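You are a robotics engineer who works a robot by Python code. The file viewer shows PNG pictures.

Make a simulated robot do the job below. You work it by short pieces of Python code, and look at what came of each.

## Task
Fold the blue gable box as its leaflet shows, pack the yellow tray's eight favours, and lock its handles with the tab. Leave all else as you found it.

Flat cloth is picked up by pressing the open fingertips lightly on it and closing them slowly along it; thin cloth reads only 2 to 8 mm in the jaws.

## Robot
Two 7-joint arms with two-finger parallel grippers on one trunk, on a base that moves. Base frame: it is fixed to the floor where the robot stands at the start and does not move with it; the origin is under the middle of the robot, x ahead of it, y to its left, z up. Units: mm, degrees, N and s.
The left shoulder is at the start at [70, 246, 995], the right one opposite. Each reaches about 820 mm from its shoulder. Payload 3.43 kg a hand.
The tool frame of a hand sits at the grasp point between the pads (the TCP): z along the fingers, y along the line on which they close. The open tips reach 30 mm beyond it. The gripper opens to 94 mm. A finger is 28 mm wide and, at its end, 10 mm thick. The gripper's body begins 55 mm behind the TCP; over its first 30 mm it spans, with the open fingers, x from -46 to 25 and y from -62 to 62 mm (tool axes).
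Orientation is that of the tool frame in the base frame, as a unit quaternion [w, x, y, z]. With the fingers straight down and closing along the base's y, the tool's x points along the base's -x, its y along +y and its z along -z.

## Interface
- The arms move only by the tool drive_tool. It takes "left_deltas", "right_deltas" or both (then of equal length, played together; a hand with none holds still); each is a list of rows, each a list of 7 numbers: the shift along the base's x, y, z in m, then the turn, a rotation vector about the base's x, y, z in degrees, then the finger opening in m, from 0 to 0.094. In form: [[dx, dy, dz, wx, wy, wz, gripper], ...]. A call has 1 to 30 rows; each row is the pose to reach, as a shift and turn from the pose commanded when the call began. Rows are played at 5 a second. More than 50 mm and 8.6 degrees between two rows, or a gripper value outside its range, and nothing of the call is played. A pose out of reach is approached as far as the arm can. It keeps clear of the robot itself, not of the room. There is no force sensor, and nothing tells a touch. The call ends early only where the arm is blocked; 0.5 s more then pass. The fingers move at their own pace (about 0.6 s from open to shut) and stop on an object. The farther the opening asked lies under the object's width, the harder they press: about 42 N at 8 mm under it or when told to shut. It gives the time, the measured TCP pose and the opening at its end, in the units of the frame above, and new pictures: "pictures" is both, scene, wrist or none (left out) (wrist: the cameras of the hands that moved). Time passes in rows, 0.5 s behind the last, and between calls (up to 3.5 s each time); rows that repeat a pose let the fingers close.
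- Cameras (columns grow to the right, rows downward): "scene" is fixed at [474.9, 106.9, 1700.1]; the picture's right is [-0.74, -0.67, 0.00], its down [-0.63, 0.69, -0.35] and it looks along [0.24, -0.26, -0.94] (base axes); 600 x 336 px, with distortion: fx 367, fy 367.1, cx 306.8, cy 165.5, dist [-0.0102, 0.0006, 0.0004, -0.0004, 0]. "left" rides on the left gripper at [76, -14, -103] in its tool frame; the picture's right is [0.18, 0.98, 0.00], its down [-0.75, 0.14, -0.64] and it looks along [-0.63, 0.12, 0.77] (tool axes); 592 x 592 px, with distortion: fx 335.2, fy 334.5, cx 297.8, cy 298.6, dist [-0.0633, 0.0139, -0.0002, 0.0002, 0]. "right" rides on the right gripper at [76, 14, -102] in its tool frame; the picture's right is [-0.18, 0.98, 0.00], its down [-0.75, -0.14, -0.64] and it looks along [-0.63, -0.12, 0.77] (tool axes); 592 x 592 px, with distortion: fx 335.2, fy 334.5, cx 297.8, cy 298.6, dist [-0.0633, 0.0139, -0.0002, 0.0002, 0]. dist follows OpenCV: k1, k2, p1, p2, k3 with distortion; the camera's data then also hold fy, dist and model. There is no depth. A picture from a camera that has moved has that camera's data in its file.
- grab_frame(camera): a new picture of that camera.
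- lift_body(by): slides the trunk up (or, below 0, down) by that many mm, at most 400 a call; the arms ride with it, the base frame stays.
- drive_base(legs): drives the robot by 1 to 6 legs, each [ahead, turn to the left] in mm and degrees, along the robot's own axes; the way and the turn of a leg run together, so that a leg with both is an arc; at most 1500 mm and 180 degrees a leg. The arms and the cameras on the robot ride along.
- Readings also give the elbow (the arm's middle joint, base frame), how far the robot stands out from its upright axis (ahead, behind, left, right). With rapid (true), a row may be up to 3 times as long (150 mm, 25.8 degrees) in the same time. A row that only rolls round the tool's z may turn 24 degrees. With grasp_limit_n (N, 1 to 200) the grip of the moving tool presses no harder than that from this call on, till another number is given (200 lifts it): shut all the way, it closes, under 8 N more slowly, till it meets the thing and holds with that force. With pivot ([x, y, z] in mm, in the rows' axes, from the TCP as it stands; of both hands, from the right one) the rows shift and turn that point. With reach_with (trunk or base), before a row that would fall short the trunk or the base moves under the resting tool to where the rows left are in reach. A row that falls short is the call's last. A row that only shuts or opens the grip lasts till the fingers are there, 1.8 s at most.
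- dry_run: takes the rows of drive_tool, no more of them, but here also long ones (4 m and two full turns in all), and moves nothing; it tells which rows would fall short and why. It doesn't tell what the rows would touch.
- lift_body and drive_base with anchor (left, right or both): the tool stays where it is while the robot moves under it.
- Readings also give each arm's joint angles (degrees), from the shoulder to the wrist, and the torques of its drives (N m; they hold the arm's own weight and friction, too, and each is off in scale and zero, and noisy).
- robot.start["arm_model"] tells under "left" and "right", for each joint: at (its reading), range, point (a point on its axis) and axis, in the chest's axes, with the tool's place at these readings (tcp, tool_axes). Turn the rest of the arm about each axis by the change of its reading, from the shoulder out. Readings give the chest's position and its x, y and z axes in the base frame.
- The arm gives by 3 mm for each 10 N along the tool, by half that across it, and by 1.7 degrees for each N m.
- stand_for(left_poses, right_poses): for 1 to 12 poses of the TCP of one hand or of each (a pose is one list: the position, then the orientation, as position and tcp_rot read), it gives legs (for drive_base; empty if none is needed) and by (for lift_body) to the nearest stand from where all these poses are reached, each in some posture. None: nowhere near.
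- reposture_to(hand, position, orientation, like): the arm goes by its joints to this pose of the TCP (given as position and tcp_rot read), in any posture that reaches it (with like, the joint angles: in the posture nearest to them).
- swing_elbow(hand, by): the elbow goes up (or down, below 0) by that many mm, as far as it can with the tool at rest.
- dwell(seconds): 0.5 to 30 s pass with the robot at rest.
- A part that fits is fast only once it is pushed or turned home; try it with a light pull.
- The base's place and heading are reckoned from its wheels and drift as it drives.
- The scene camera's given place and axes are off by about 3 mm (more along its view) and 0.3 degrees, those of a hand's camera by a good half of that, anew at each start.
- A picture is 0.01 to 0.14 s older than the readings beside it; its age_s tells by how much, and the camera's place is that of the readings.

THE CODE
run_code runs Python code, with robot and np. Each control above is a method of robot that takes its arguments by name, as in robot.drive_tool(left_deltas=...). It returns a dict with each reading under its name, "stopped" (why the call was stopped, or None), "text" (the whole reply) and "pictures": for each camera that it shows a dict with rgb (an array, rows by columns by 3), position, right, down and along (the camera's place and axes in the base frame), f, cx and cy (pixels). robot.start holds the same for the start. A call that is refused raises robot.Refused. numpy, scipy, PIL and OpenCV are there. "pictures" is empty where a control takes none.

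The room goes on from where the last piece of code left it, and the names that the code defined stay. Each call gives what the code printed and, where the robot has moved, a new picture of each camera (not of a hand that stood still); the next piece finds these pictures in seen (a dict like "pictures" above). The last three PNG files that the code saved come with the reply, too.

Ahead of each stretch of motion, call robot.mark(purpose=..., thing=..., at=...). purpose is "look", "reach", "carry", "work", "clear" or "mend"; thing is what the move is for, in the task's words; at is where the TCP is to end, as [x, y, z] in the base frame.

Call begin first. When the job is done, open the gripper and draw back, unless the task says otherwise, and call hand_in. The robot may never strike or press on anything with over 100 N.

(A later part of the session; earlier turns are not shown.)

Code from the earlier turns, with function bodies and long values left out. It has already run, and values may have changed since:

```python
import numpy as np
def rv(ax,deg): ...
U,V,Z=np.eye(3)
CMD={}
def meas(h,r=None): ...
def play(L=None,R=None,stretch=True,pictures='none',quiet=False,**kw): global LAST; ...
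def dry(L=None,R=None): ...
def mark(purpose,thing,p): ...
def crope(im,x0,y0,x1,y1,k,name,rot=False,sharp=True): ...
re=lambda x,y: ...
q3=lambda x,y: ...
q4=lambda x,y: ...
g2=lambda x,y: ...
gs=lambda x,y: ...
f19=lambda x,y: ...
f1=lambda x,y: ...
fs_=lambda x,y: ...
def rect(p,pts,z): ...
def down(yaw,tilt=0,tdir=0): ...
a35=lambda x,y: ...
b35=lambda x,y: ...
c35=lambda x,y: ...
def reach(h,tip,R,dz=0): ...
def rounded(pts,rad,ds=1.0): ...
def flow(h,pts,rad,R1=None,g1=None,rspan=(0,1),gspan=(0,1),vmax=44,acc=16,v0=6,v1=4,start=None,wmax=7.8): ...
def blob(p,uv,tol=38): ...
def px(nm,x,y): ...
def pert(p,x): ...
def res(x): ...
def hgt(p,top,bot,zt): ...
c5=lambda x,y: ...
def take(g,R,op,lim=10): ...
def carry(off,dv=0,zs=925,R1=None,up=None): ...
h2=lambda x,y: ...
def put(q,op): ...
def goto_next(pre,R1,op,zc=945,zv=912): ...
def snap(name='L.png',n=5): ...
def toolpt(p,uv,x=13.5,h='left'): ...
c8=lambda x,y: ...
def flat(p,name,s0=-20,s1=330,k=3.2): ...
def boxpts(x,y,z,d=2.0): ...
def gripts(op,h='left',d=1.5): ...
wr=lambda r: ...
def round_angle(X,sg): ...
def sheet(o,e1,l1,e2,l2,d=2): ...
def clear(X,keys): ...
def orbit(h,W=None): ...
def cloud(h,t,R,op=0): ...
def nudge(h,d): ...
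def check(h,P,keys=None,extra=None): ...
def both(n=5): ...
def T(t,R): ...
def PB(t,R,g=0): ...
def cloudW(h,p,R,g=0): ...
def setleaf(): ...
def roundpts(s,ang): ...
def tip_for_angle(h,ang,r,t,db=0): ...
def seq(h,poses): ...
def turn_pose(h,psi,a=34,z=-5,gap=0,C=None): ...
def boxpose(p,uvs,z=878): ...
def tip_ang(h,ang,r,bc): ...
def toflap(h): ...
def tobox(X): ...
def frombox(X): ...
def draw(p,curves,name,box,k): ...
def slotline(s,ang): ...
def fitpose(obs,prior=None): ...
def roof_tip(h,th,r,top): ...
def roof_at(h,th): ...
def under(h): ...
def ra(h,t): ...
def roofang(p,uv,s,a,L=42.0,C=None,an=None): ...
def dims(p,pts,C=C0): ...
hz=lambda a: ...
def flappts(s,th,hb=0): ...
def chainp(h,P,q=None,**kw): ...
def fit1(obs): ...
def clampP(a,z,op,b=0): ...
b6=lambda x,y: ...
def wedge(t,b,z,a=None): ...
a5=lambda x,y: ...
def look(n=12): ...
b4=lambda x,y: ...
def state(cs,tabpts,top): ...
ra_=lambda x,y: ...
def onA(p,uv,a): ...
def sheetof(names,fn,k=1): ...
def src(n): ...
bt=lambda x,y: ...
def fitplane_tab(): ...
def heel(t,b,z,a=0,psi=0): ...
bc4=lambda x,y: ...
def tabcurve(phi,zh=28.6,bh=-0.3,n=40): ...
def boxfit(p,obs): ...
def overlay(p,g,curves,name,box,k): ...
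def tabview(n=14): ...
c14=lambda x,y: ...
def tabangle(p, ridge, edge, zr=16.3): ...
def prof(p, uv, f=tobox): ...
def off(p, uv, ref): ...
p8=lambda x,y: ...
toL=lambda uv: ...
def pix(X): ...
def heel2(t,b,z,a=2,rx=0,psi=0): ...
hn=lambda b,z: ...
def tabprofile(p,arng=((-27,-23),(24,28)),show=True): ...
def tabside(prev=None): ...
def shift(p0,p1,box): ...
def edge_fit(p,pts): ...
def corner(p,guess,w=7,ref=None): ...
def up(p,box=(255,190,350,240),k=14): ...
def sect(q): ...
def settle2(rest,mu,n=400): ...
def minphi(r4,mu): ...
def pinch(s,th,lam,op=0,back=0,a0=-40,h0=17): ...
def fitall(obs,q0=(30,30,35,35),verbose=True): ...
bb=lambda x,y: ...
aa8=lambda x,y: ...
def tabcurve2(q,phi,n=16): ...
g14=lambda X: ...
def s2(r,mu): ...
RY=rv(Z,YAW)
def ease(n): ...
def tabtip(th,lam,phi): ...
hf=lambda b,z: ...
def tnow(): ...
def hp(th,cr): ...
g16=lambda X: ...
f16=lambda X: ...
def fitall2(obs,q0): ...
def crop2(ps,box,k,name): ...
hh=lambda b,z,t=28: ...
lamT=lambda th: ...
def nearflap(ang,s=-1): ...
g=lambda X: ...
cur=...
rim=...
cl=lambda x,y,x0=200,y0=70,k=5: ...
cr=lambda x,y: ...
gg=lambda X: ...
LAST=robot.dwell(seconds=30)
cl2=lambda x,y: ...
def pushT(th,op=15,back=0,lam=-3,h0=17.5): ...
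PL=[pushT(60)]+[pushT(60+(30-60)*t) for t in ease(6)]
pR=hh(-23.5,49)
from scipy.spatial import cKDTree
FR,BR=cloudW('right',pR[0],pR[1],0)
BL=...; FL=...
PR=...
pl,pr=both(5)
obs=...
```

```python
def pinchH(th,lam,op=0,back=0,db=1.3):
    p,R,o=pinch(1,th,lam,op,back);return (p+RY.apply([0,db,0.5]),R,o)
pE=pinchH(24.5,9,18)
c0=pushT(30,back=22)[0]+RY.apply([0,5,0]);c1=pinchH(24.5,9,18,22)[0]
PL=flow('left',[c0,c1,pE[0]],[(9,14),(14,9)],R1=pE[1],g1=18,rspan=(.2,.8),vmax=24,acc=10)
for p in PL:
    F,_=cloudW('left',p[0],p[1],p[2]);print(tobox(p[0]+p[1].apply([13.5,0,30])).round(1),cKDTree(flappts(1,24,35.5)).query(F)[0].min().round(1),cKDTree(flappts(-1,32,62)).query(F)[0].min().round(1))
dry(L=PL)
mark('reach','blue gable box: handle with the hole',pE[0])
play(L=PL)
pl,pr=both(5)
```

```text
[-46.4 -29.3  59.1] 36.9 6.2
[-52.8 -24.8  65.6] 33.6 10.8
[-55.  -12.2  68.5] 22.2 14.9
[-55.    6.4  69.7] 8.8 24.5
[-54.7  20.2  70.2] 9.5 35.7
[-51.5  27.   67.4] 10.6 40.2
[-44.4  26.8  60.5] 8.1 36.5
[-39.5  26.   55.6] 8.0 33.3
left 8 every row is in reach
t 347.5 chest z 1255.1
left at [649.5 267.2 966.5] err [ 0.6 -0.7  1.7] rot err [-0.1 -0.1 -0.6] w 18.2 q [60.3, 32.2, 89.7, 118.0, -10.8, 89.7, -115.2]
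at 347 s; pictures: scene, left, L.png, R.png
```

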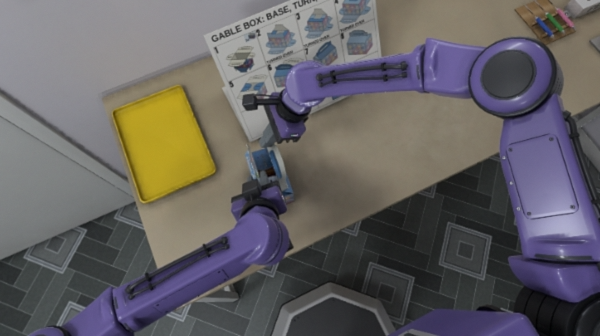

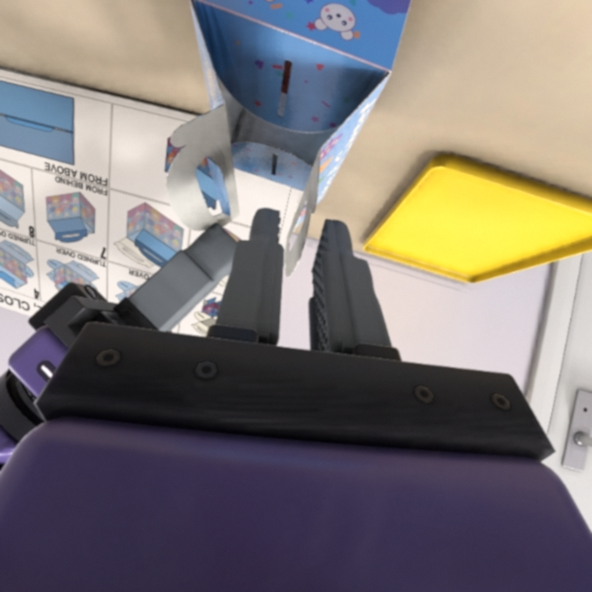

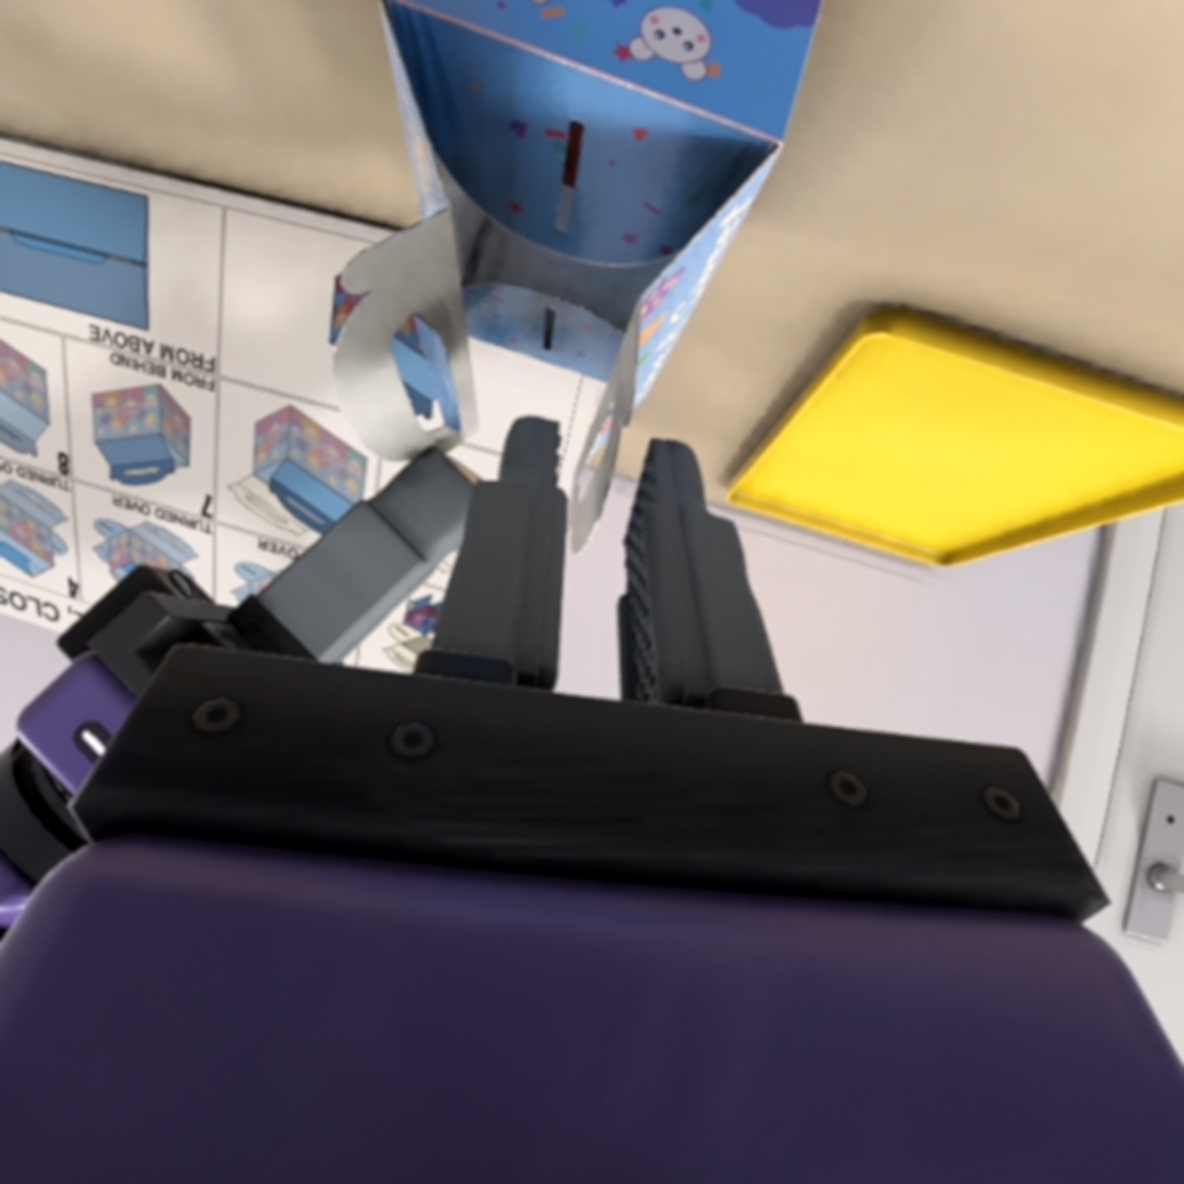

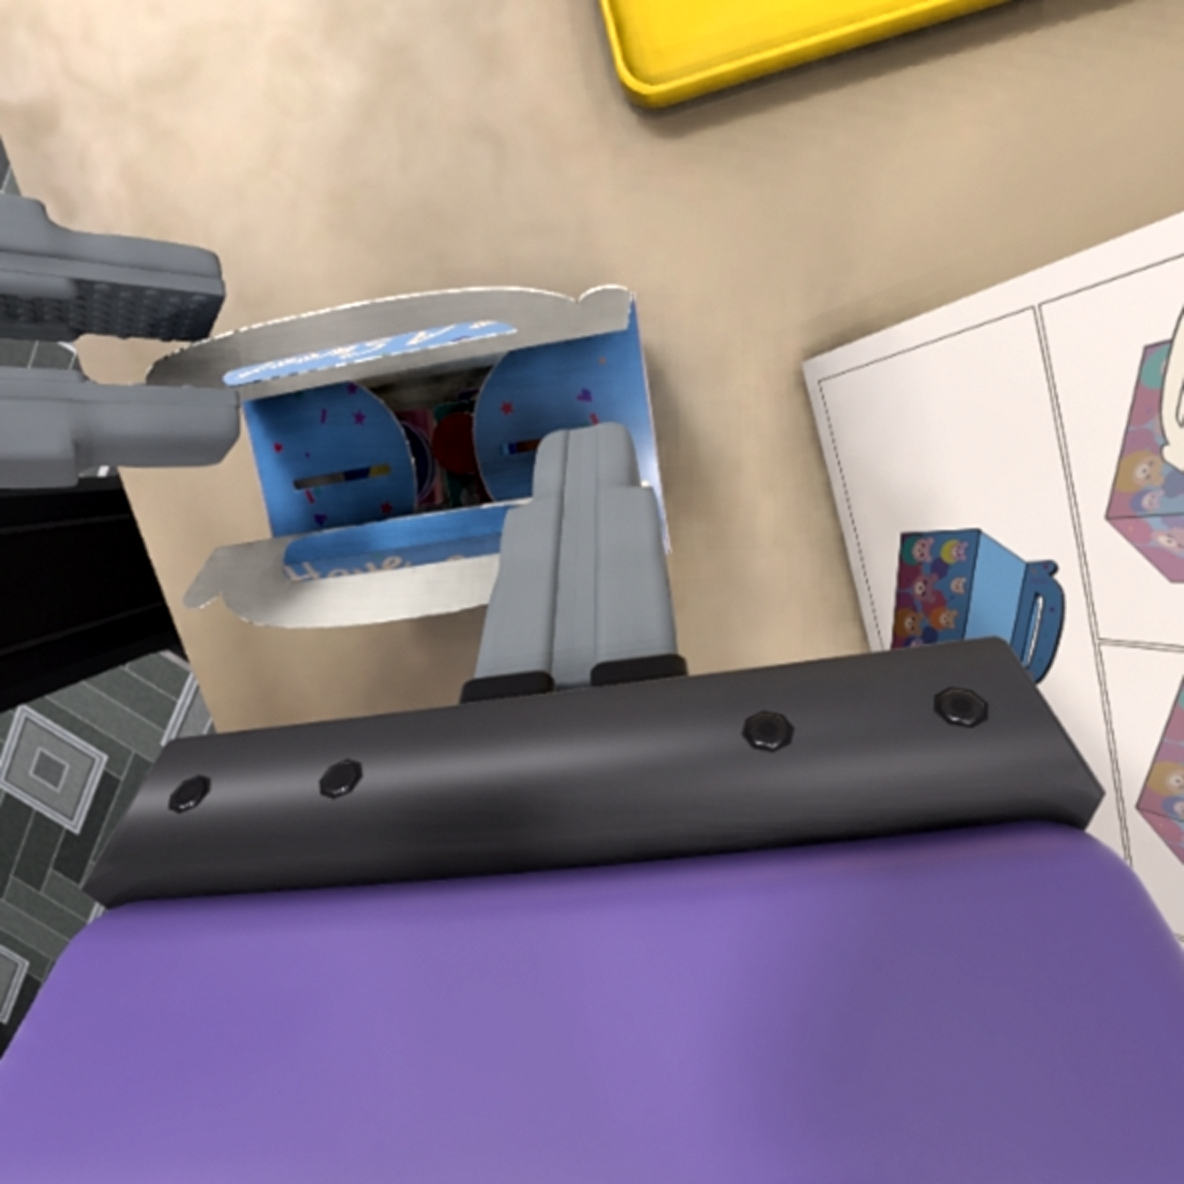

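```python
crope(pl['rgb'],150,60,330,260,6,'cL.png')
obs=[(pl,('h',-1,-60.7,0),h2(449,208)),(pl,('box',-63.6,38.75,0),h2(782,146)),(pl,('box',63.6,38.75,0),h2(634,405)),
(pl,('h',1,-60.7,0),h2(641,303)),(pl,('h',-1,-51.6,18.9),h2(368,291)),(pl,('h',-1,60.7,0),h2(478,428)),
(pr,('box',63.6,-38.75,0),h2(671,552)),(pr,('h',1,60.7,0),h2(628,327)),(pr,('h',1,51.6,18.9),h2(578,299)),(pr,('h',-1,-51.6,18.9),h2(220,594)),(pr,('h',-1,-60.7,0),h2(217,548)),(pr,('box',-63.6,38.75,0),h2(243,400))][:-1]
x=fitall2(obs,np.array([30,25,58,35.]))
pm,Rm=meas('right');print('heel',(rv(Z,x[3]).inv().apply(pm+Rm.apply([-13.5,0,30])-x[:3])).round(1))
```

```text
box [696.4 234.  881.2  -6.2] roll,pitch [ 1.6 -0.8] roofs [35.6 21.9] creases [70.  35.2] sd [0.4 0.3 1.1 1.2 0.3 0.2] cams [0.8, -0.4, -0.3, 0.2, 0.1, 0.3, -0.8, 0.4, 0.1, -0.1, 0.0, -0.2] max 5.9
heel [ 49.4 -24.   47.4]
at 347 s; pictures: cL.png
```

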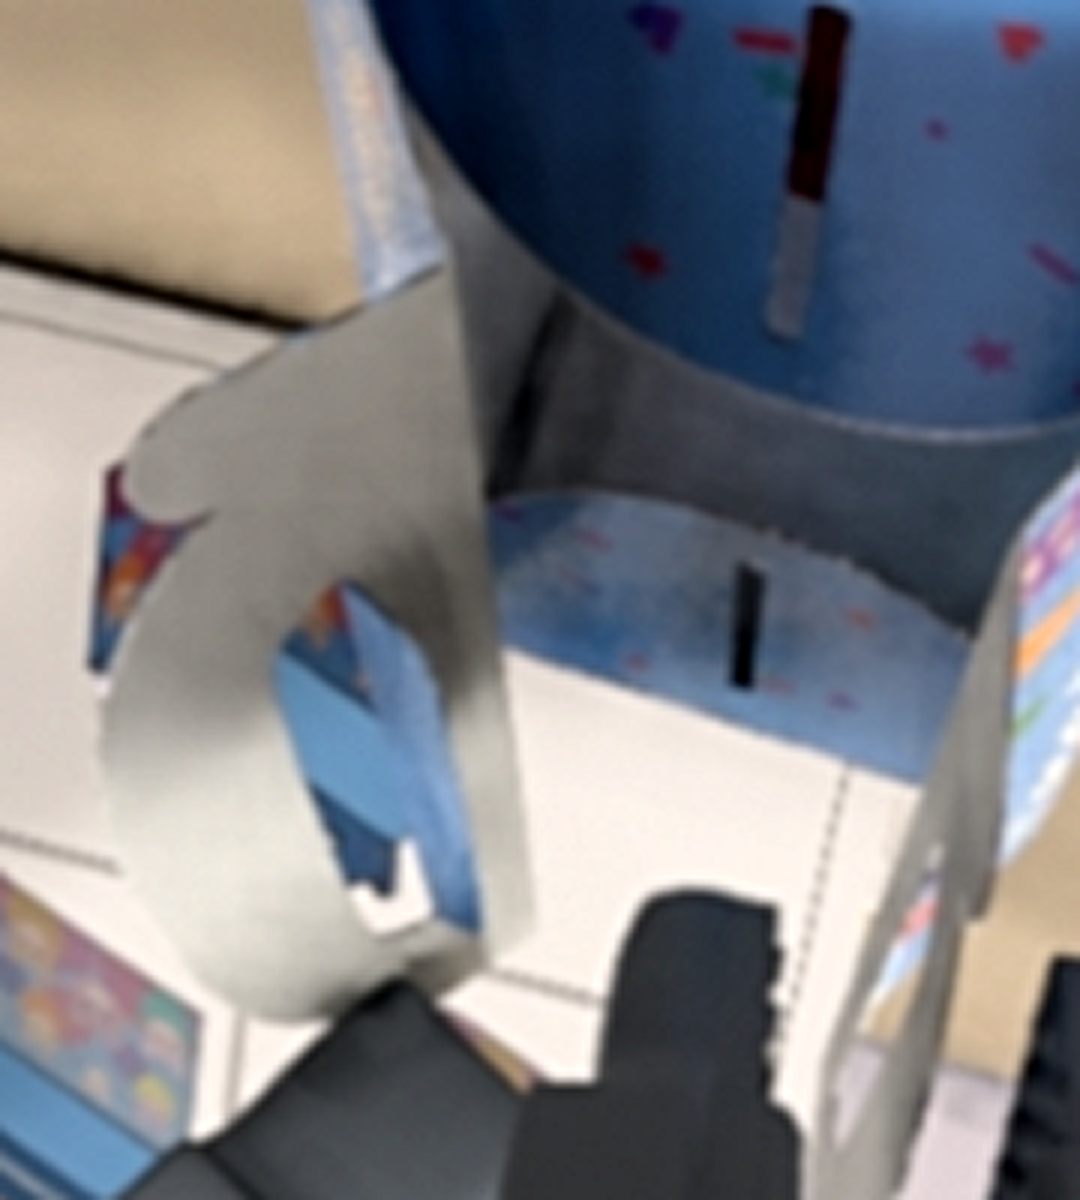

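```python
P=[pinchH(24,10,op=9),pinchH(24,10,op=0),pinchH(24,10,op=0)]+[pinchH(24+(91.5-24)*t,10+(-0.5-10)*t) for t in ease(11)]
dry(L=P)
mark('work','blue gable box: crease the roof with the hole',P[-1][0])
play(L=P)
pl,pr=both(5)
print(LAST['left_joint torques'])
overlay(pr,g,cur+[(rim,(255,255,255))],'o1.png',(100,130,345,320),5)
```

```text
left 14 every row is in reach
t 350.8 chest z 1254.9
left at [647.  236.3 927.4] err [1.1 0.7 1.3] rot err [-0.1  0.1 -0.4] w 0.1 q [62.0, 20.3, 82.8, 107.5, -15.7, 97.9, -118.7]
[13.02, -1.89, 6.89, 3.73, -0.58, -0.08, -0.01]
at 351 s; pictures: scene, left, L.png, R.png, o1.png
```

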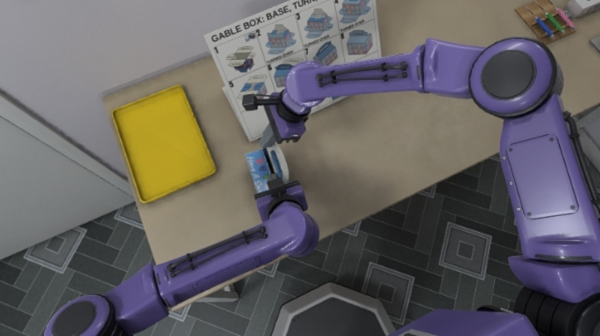

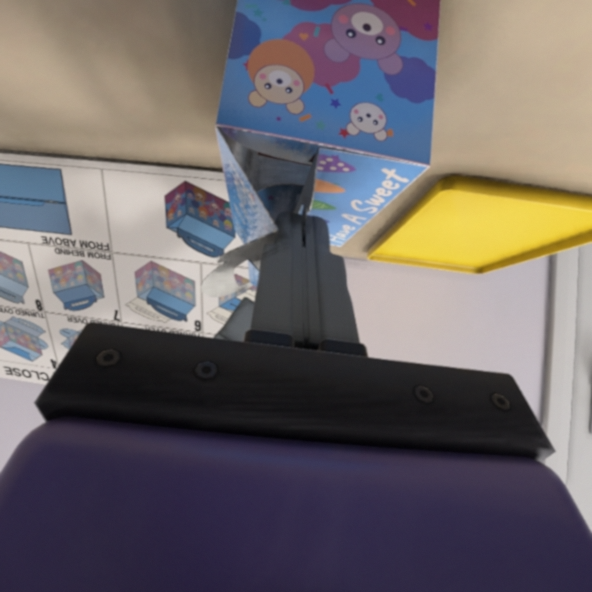

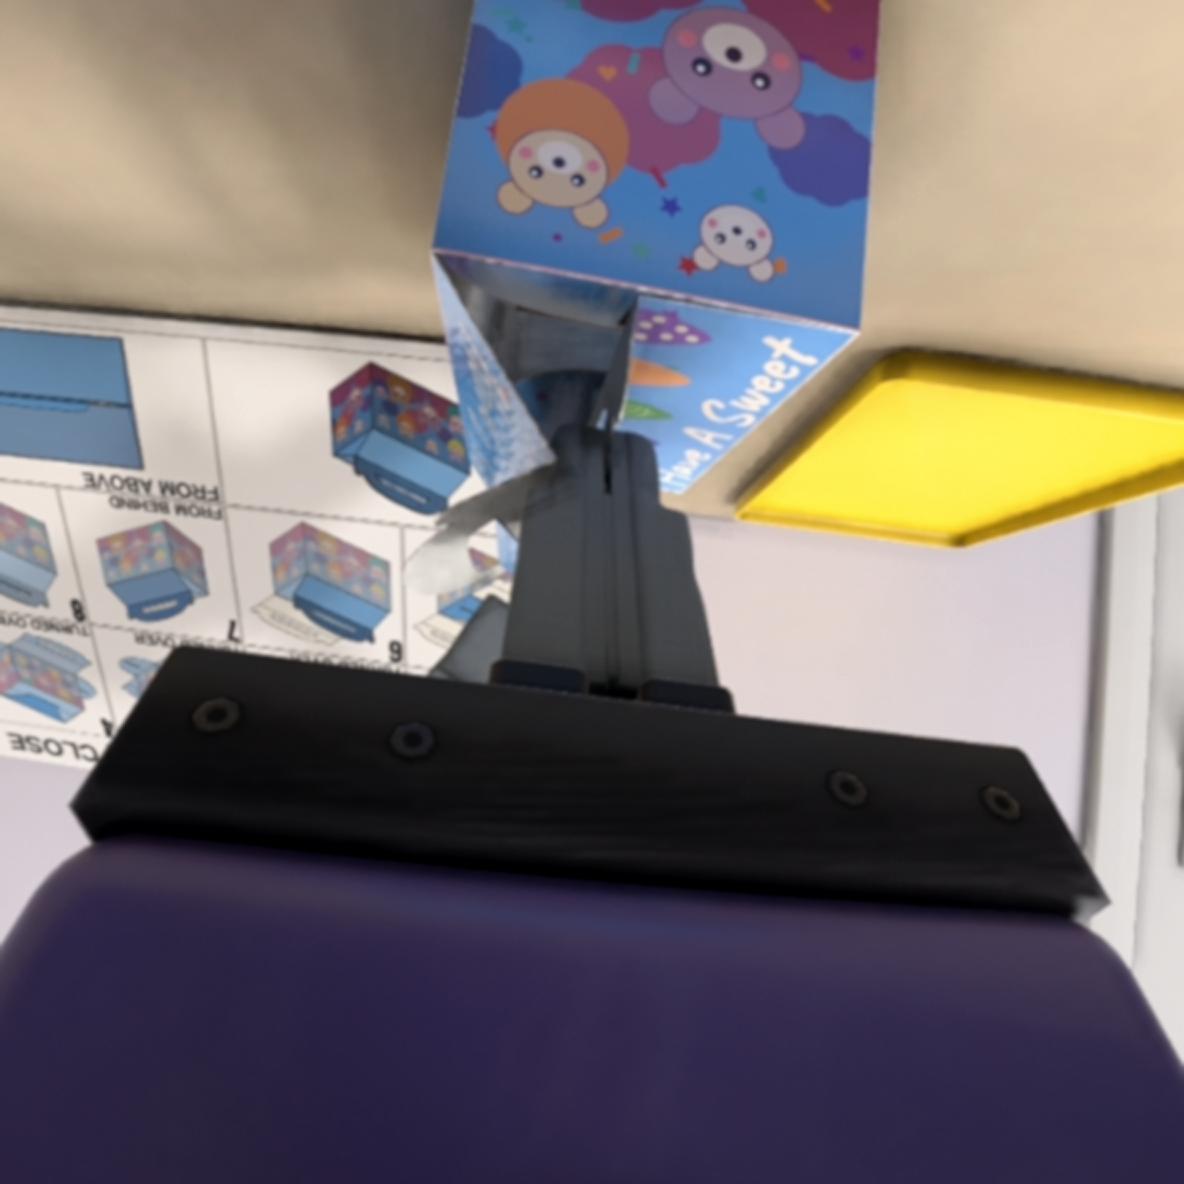

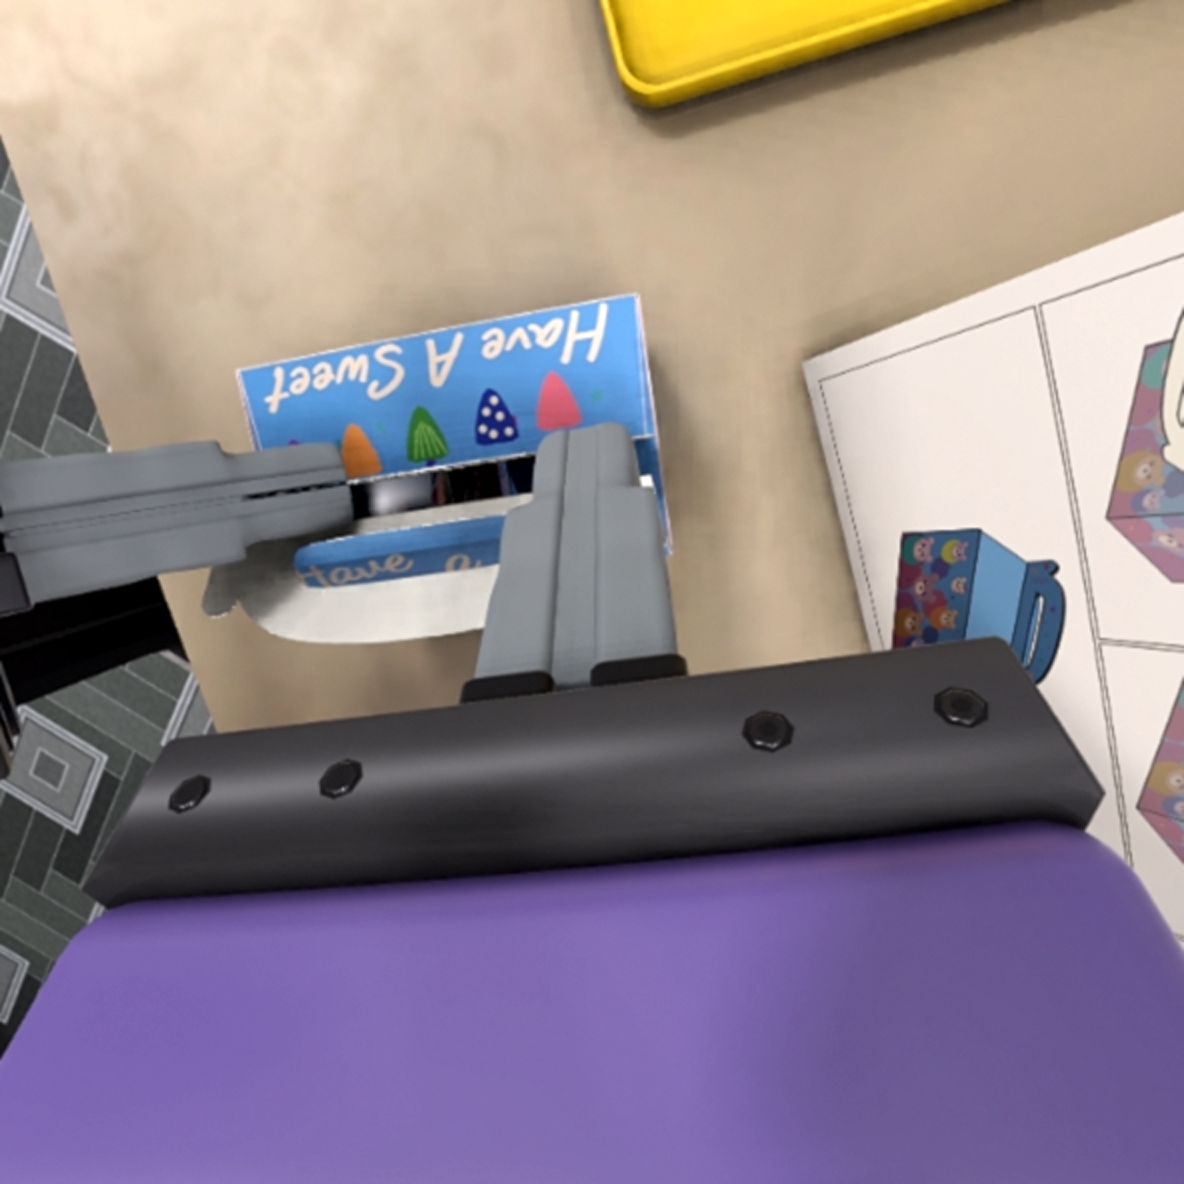

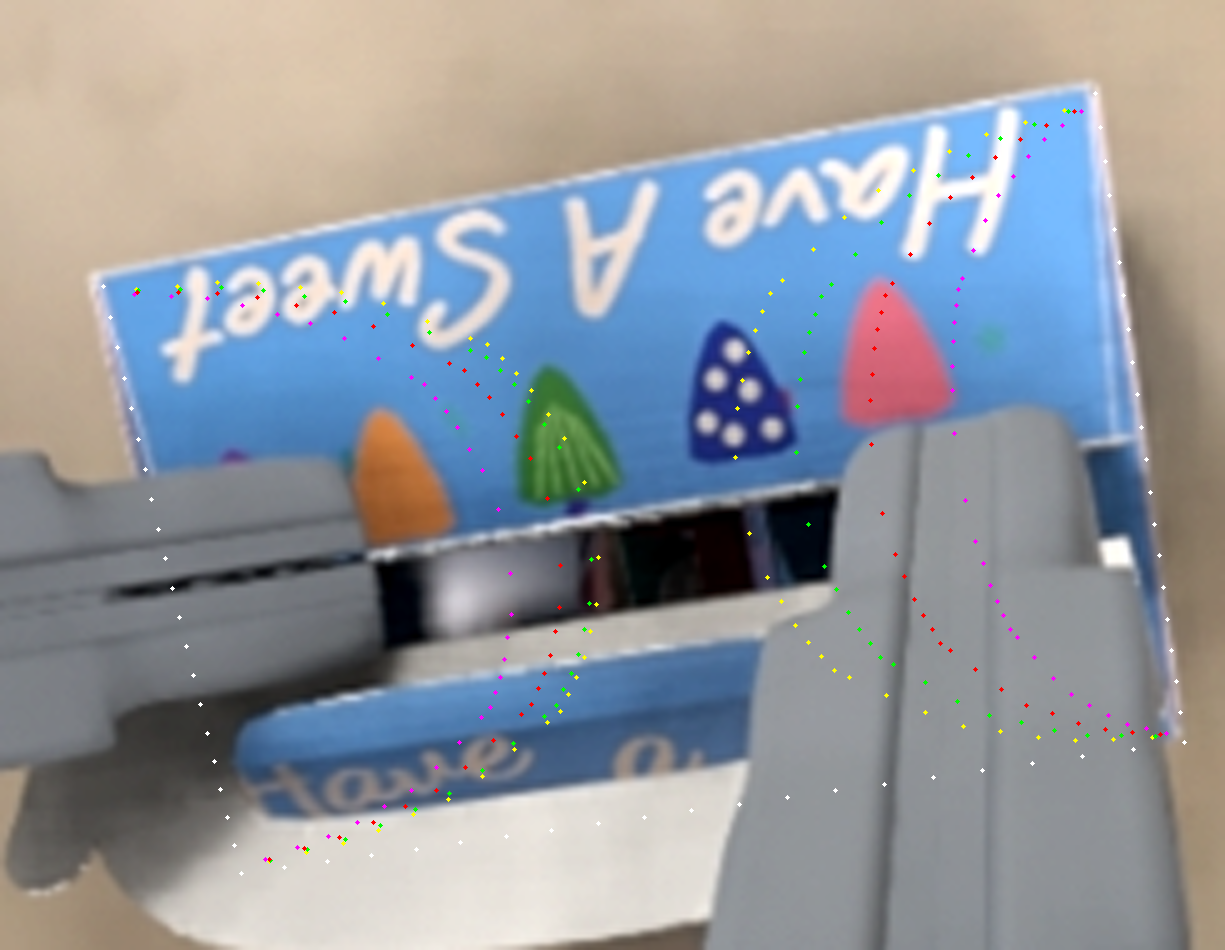

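```python
crope(pl['rgb'],190,110,350,330,6,'cL.png')
obs=[(pl,('h',-1,-60.7,0),h2(555,456)),(pl,('box',-63.6,38.75,0),h2(860,330)),(pl,('box',-63.6,-38.75,0),h2(433,247)),(pl,('box',63.6,38.75,0),h2(680,490)),
(pl,('h',1,-60.7,0),h2(638,297)),(pl,('h',-1,-51.6,18.9),h2(452,523)),
(pr,('box',63.6,-38.75,0),h2(672,552)),(pr,('box',63.6,38.75,0),h2(638,293)),(pr,('box',-63.6,38.75,0),h2(236,369)),(pr,('h',-1,-51.6,18.9),h2(238,599)),(pr,('h',-1,60.7,0),h2(651,476))]
x=fitall2(obs,np.array([40,90,80,90.]))
pm,Rm=meas('right');print('heel',(rv(Z,x[3]).inv().apply(pm+Rm.apply([-13.5,0,30])-x[:3])).round(1))
pm,Rm=meas('left');print('corner',(rv(Z,x[3]).inv().apply(pm+Rm.apply([13.5,0,30])-x[:3])).round(1))
```

```text
box [696.4 234.4 879.1  -6. ] roll,pitch [0.5 0.1] roofs [37.1 88.7] creases [91.4 90. ] sd [ 0.3  0.4  0.9 60.   0.3  0.2] cams [0.6, -0.4, 0.3, -0.1, 0.1, 0.2, -0.6, 0.4, -0.3, 0.1, -0.1, -0.2] max 4.6
heel [ 49.2 -24.8  49.5]
corner [-37.7  -3.1  17.5]
at 351 s; pictures: cL.png
```

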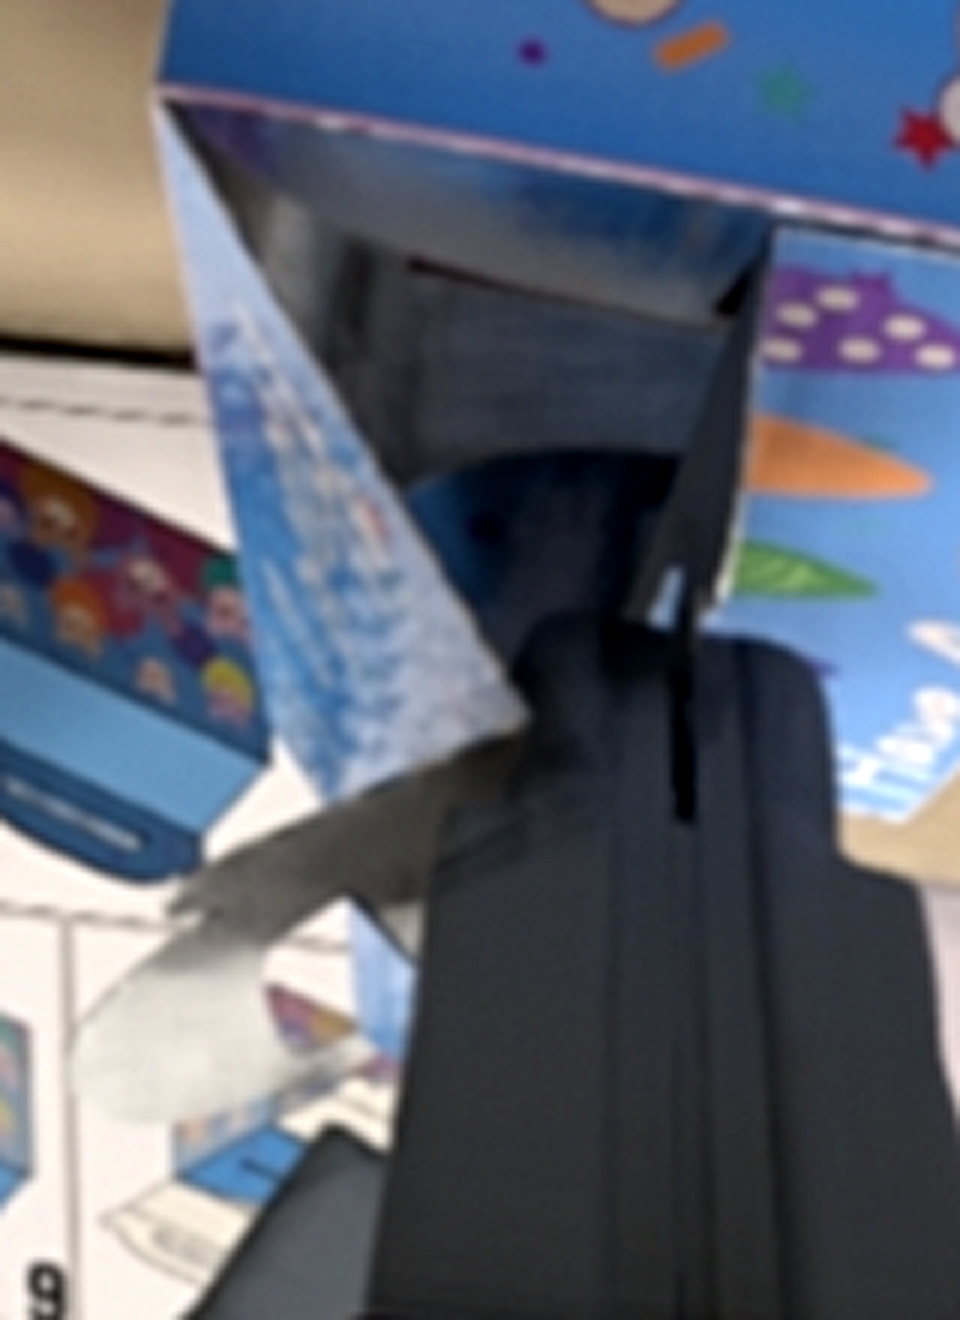

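```python
PR=[hh(b_,z_) for b_,z_ in ((-20,47),(-14.5,42.5),(-10.5,37.5),(-9.8,33.5),(-11.5,32.7),(-14,33),(-15.4,33.2))]
PL=[CMD['left']]*7+[pinchH(93,-0.7),pinchH(94.3,-0.8)]
dry(L=PL,R=PR)
mark('work','blue gable box: hold the tab roof aside and crease the roof with the hole',PR[-1][0])
play(L=PL,R=PR,stretch=False)
pl,pr=both(5)
crope(pl['rgb'],190,110,350,330,6,'cL.png')
```

```text
left 9 every row is in reach
right 7 every row is in reach
t 353.0 chest z 1254.1
left at [647.  234.9 927.3] err [ 1.2 -0.6  3.3] rot err [-0.4 -0.2 -0.7] w 0.1 q [62.0, 20.3, 82.8, 107.4, -15.7, 97.7, -118.7]
right at [741.9 211.  945.6] err [-2.1  0.8  0.8] rot err [ 0.3 -0.1  0.1] w 0.1 q [104.4, 18.3, 42.7, 79.1, -21.2, -39.9, 127.8]
at 354 s; pictures: scene, right, L.png, R.png, cL.png
```

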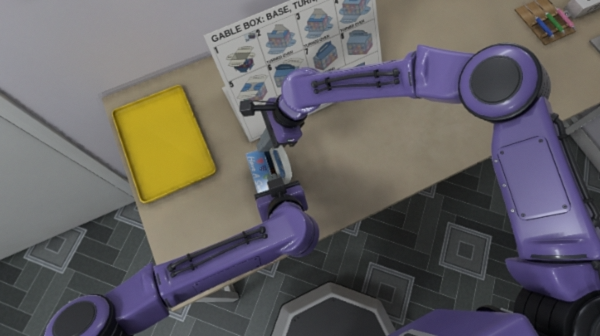

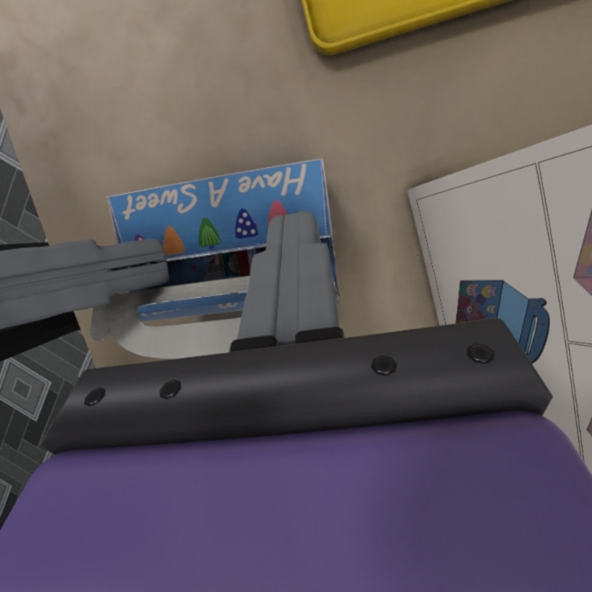

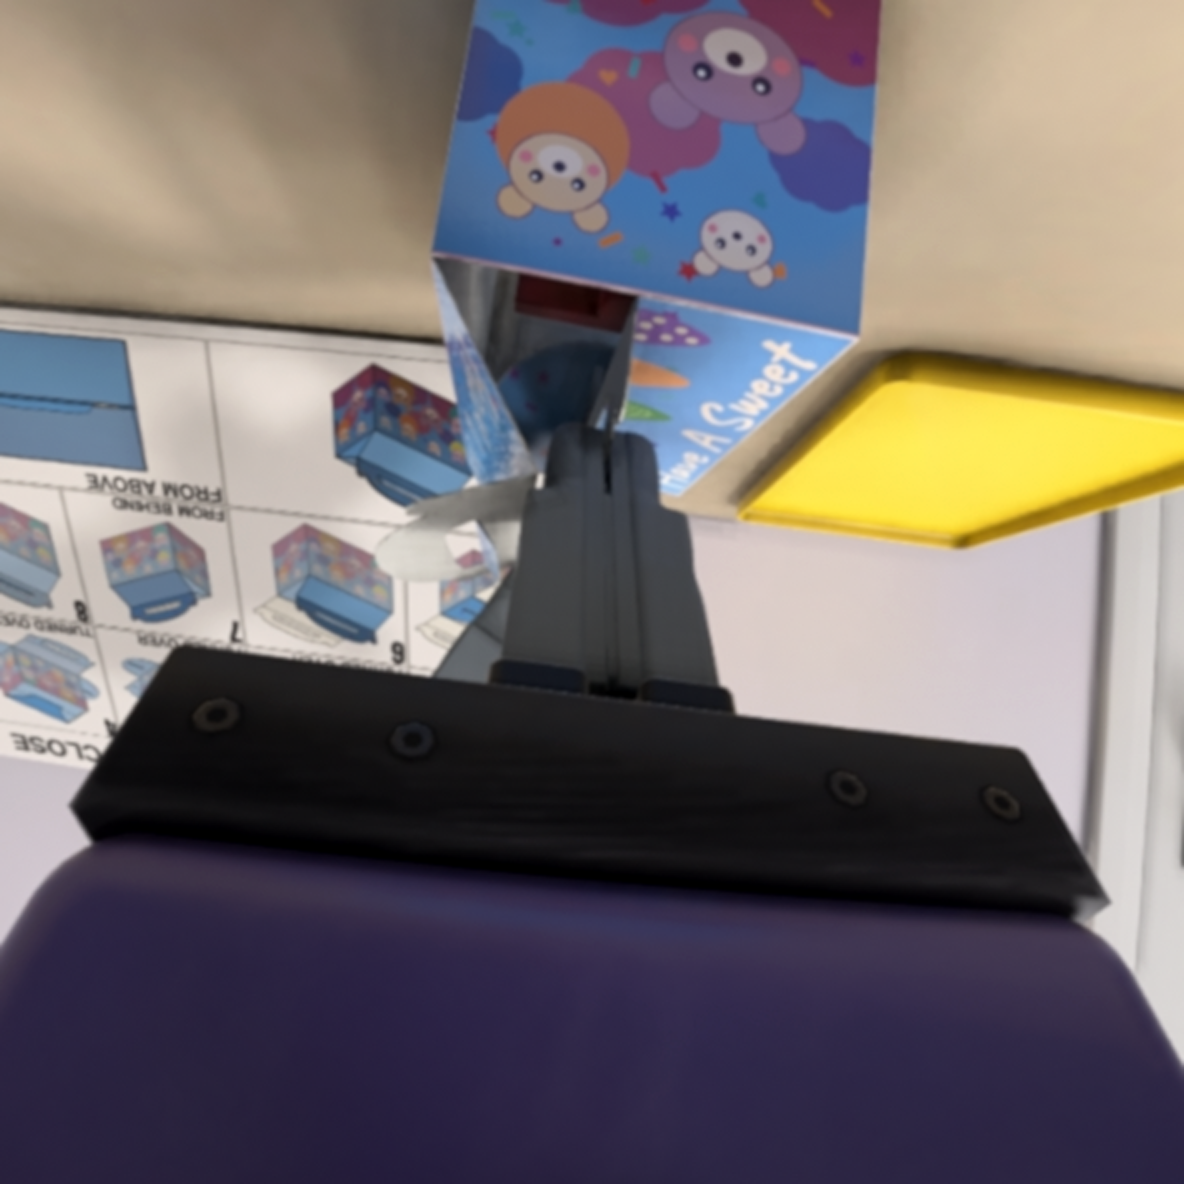

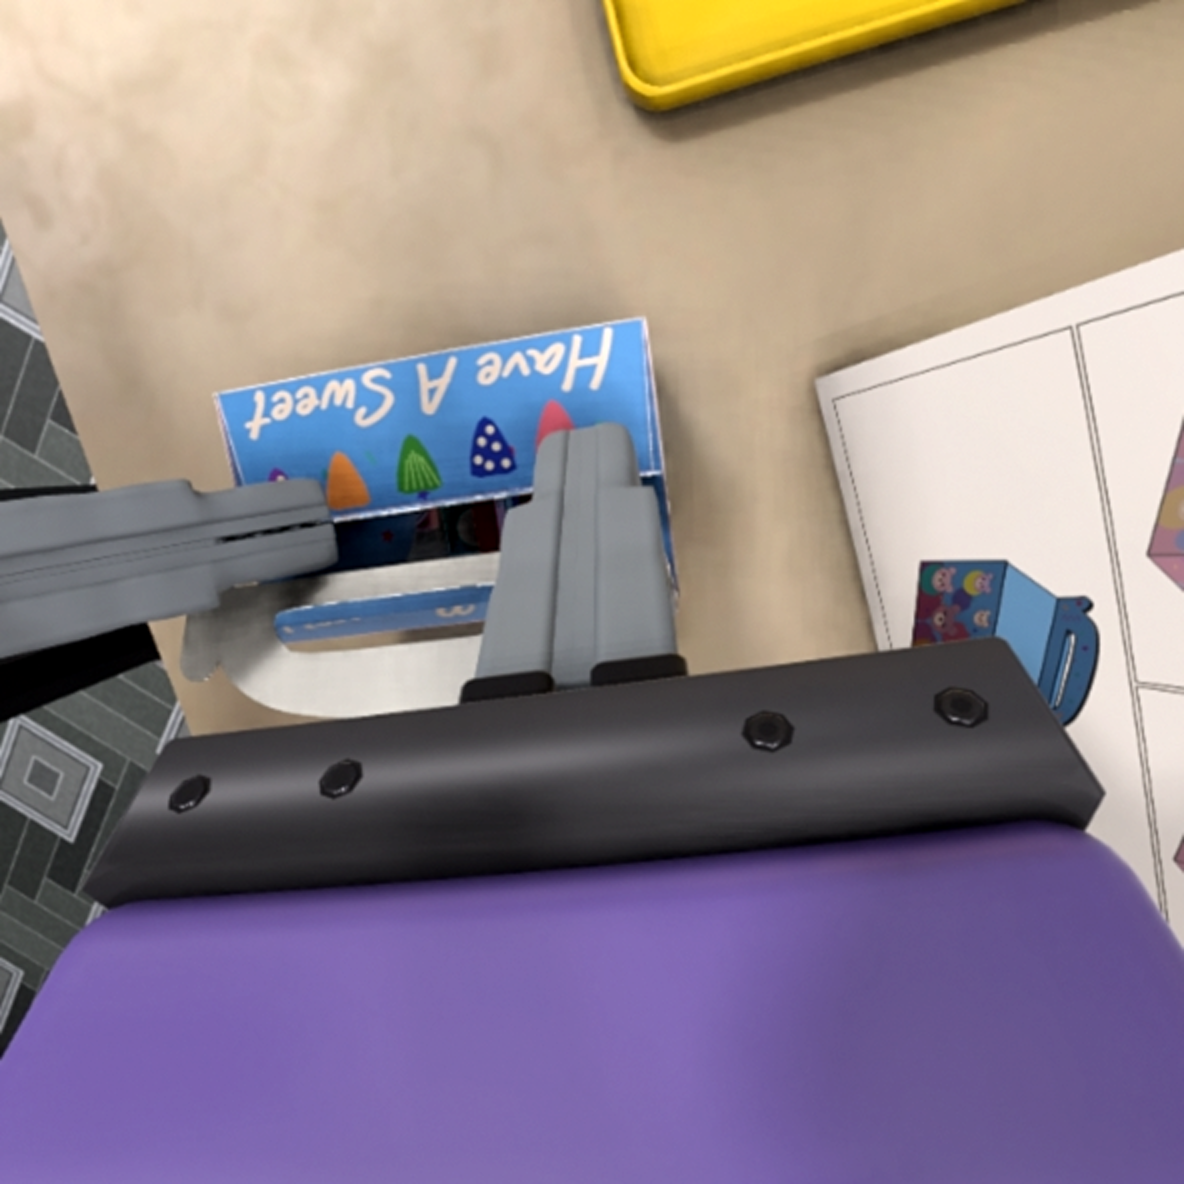

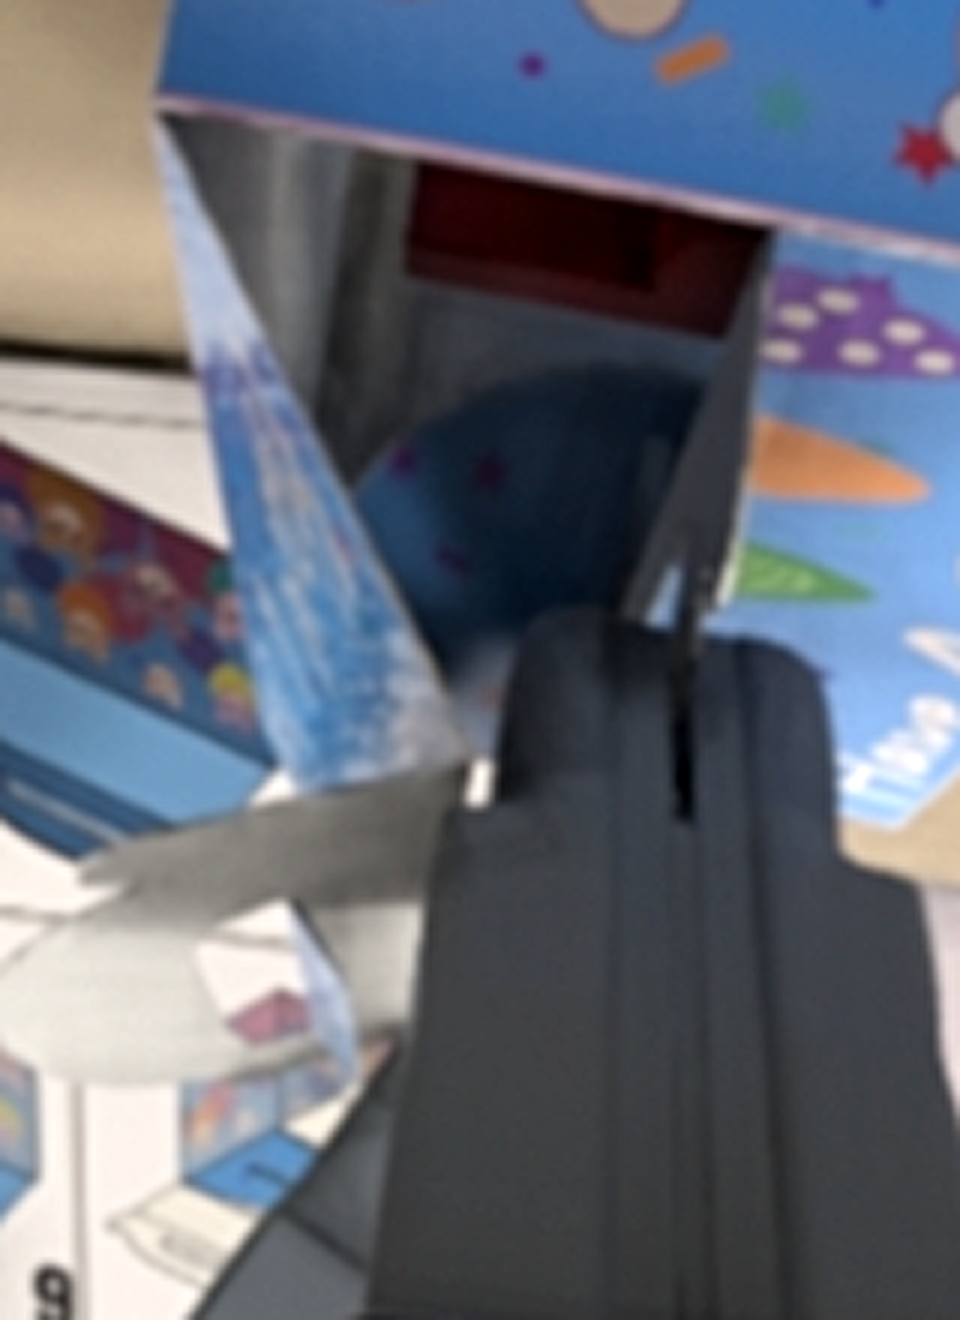

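```python
obs=[(pl,('h',-1,-60.7,0),cl(472,760,190,110,6)),(pl,('box',-63.6,38.75,0),h2(859,335)),(pl,('box',-63.6,-38.75,0),h2(433,252)),(pl,('box',63.6,38.75,0),h2(680,494)),
(pl,('h',-1,-51.6,18.9),cl(125,887,190,110,6)),
(pr,('box',63.6,38.75,0),h2(645,317)),(pr,('box',-63.6,38.75,0),h2(213,394)),(pr,('h',-1,-51.6,18.9),h2(221,663)),(pr,('h',1,60.7,0),h2(655,473))]
x=fitall2(obs,np.array([32,91,95,90.]))
tb=lambda X:(rv(Z,x[3]).inv().apply(X-x[:3])).round(1)
pm,Rm=meas('right');print('heel',tb(pm+Rm.apply([-13.5,0,30])))
pm,Rm=meas('left');print('corner',tb(pm+Rm.apply([13.5,0,30])),'step',tb(pm+Rm.apply([13.5,-14,2])))
print(LAST['left_joint torques'],LAST['right_joint torques'])
t_=np.radians(x[4]);print('ridge',-38.75+42*np.sin(t_),42*np.cos(t_))
cur3=[(nearflap(a_,1),c) for a_,c in ((105,(255,255,0)),(120,(0,255,0)),(135,(255,0,0)),(150,(255,0,255)))]
overlay(pl,lambda X:x[:3]+rv(Z,x[3]).apply(X),cur3,'o1.png',(190,110,350,330),6)
```

```text
box [695.9 232.6 879.8  -6.4] roll,pitch [ 0.6 -0.2] roofs [32.5 93.9] creases [99.8 90. ] sd [ 0.3  5.8  0.9 60.   0.3  0.3] cams [0.5, 0.1, -0.3, 0.0, 0.1, 0.0, -0.5, -0.1, 0.2, -0.0, -0.0, 0.0] max 5.8
heel [ 48.1 -14.1  33. ]
corner [-37.   -2.9  16.8] step [-56.8 -17.2  36.4]
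[11.34, -1.64, 6.83, 3.57, -0.43, -0.01, 0.17] [16.8, 1.9, 5.59, -4.1, 0.09, 0.04, 0.0]
ridge -16.201782150391963 35.434134274829084
at 354 s; pictures: o1.png
```

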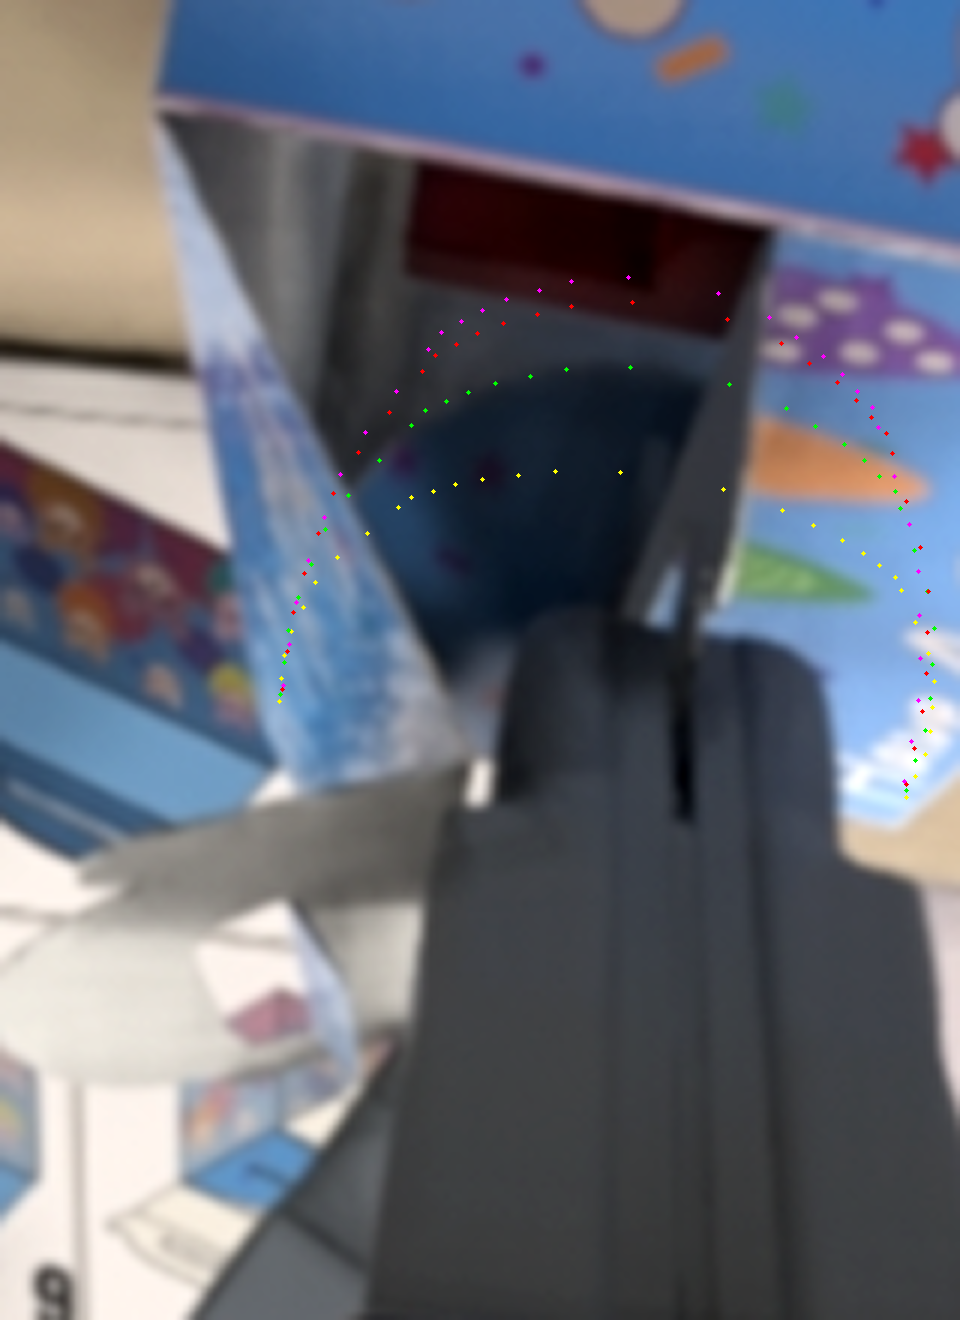

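```python
PR=[hh(-16,33.3),hh(-17.5,33.5),hh(-18.5,33.6)]
PL=[pinchH(90,-0.5),pinchH(89.5,-0.5),pinchH(90,-0.5),pinchH(92,-0.5),pinchH(93.5,-0.5)]
play(L=PL,R=PR,stretch=False)
pl,pr=both(5)
print(LAST['left_joint torques'],LAST['right_joint torques'])
overlay(pl,lambda X:x[:3]+rv(Z,x[3]).apply(X),cur3,'o1.png',(190,110,350,330),6)
```

```text
t 355.1 chest z 1254.1
left at [646.4 233.6 926. ] err [ 0.6 -2.1  1.4] rot err [ 0.2  0.1 -0.4] w 0.1 q [62.1, 20.1, 82.4, 107.3, -15.7, 97.9, -118.4]
right at [742.4 206.6 944.8] err [-1.3 -0.5 -0.4] rot err [0.3 0.  0.2] w 0.1 q [104.5, 18.7, 42.6, 79.2, -21.2, -40.1, 127.5]
[11.98, -2.04, 7.1, 3.89, -0.61, -0.24, 0.09] [17.14, -0.01, 6.66, -4.81, 0.23, 0.27, 0.07]
at 356 s; pictures: scene, right, L.png, R.png, o1.png
```

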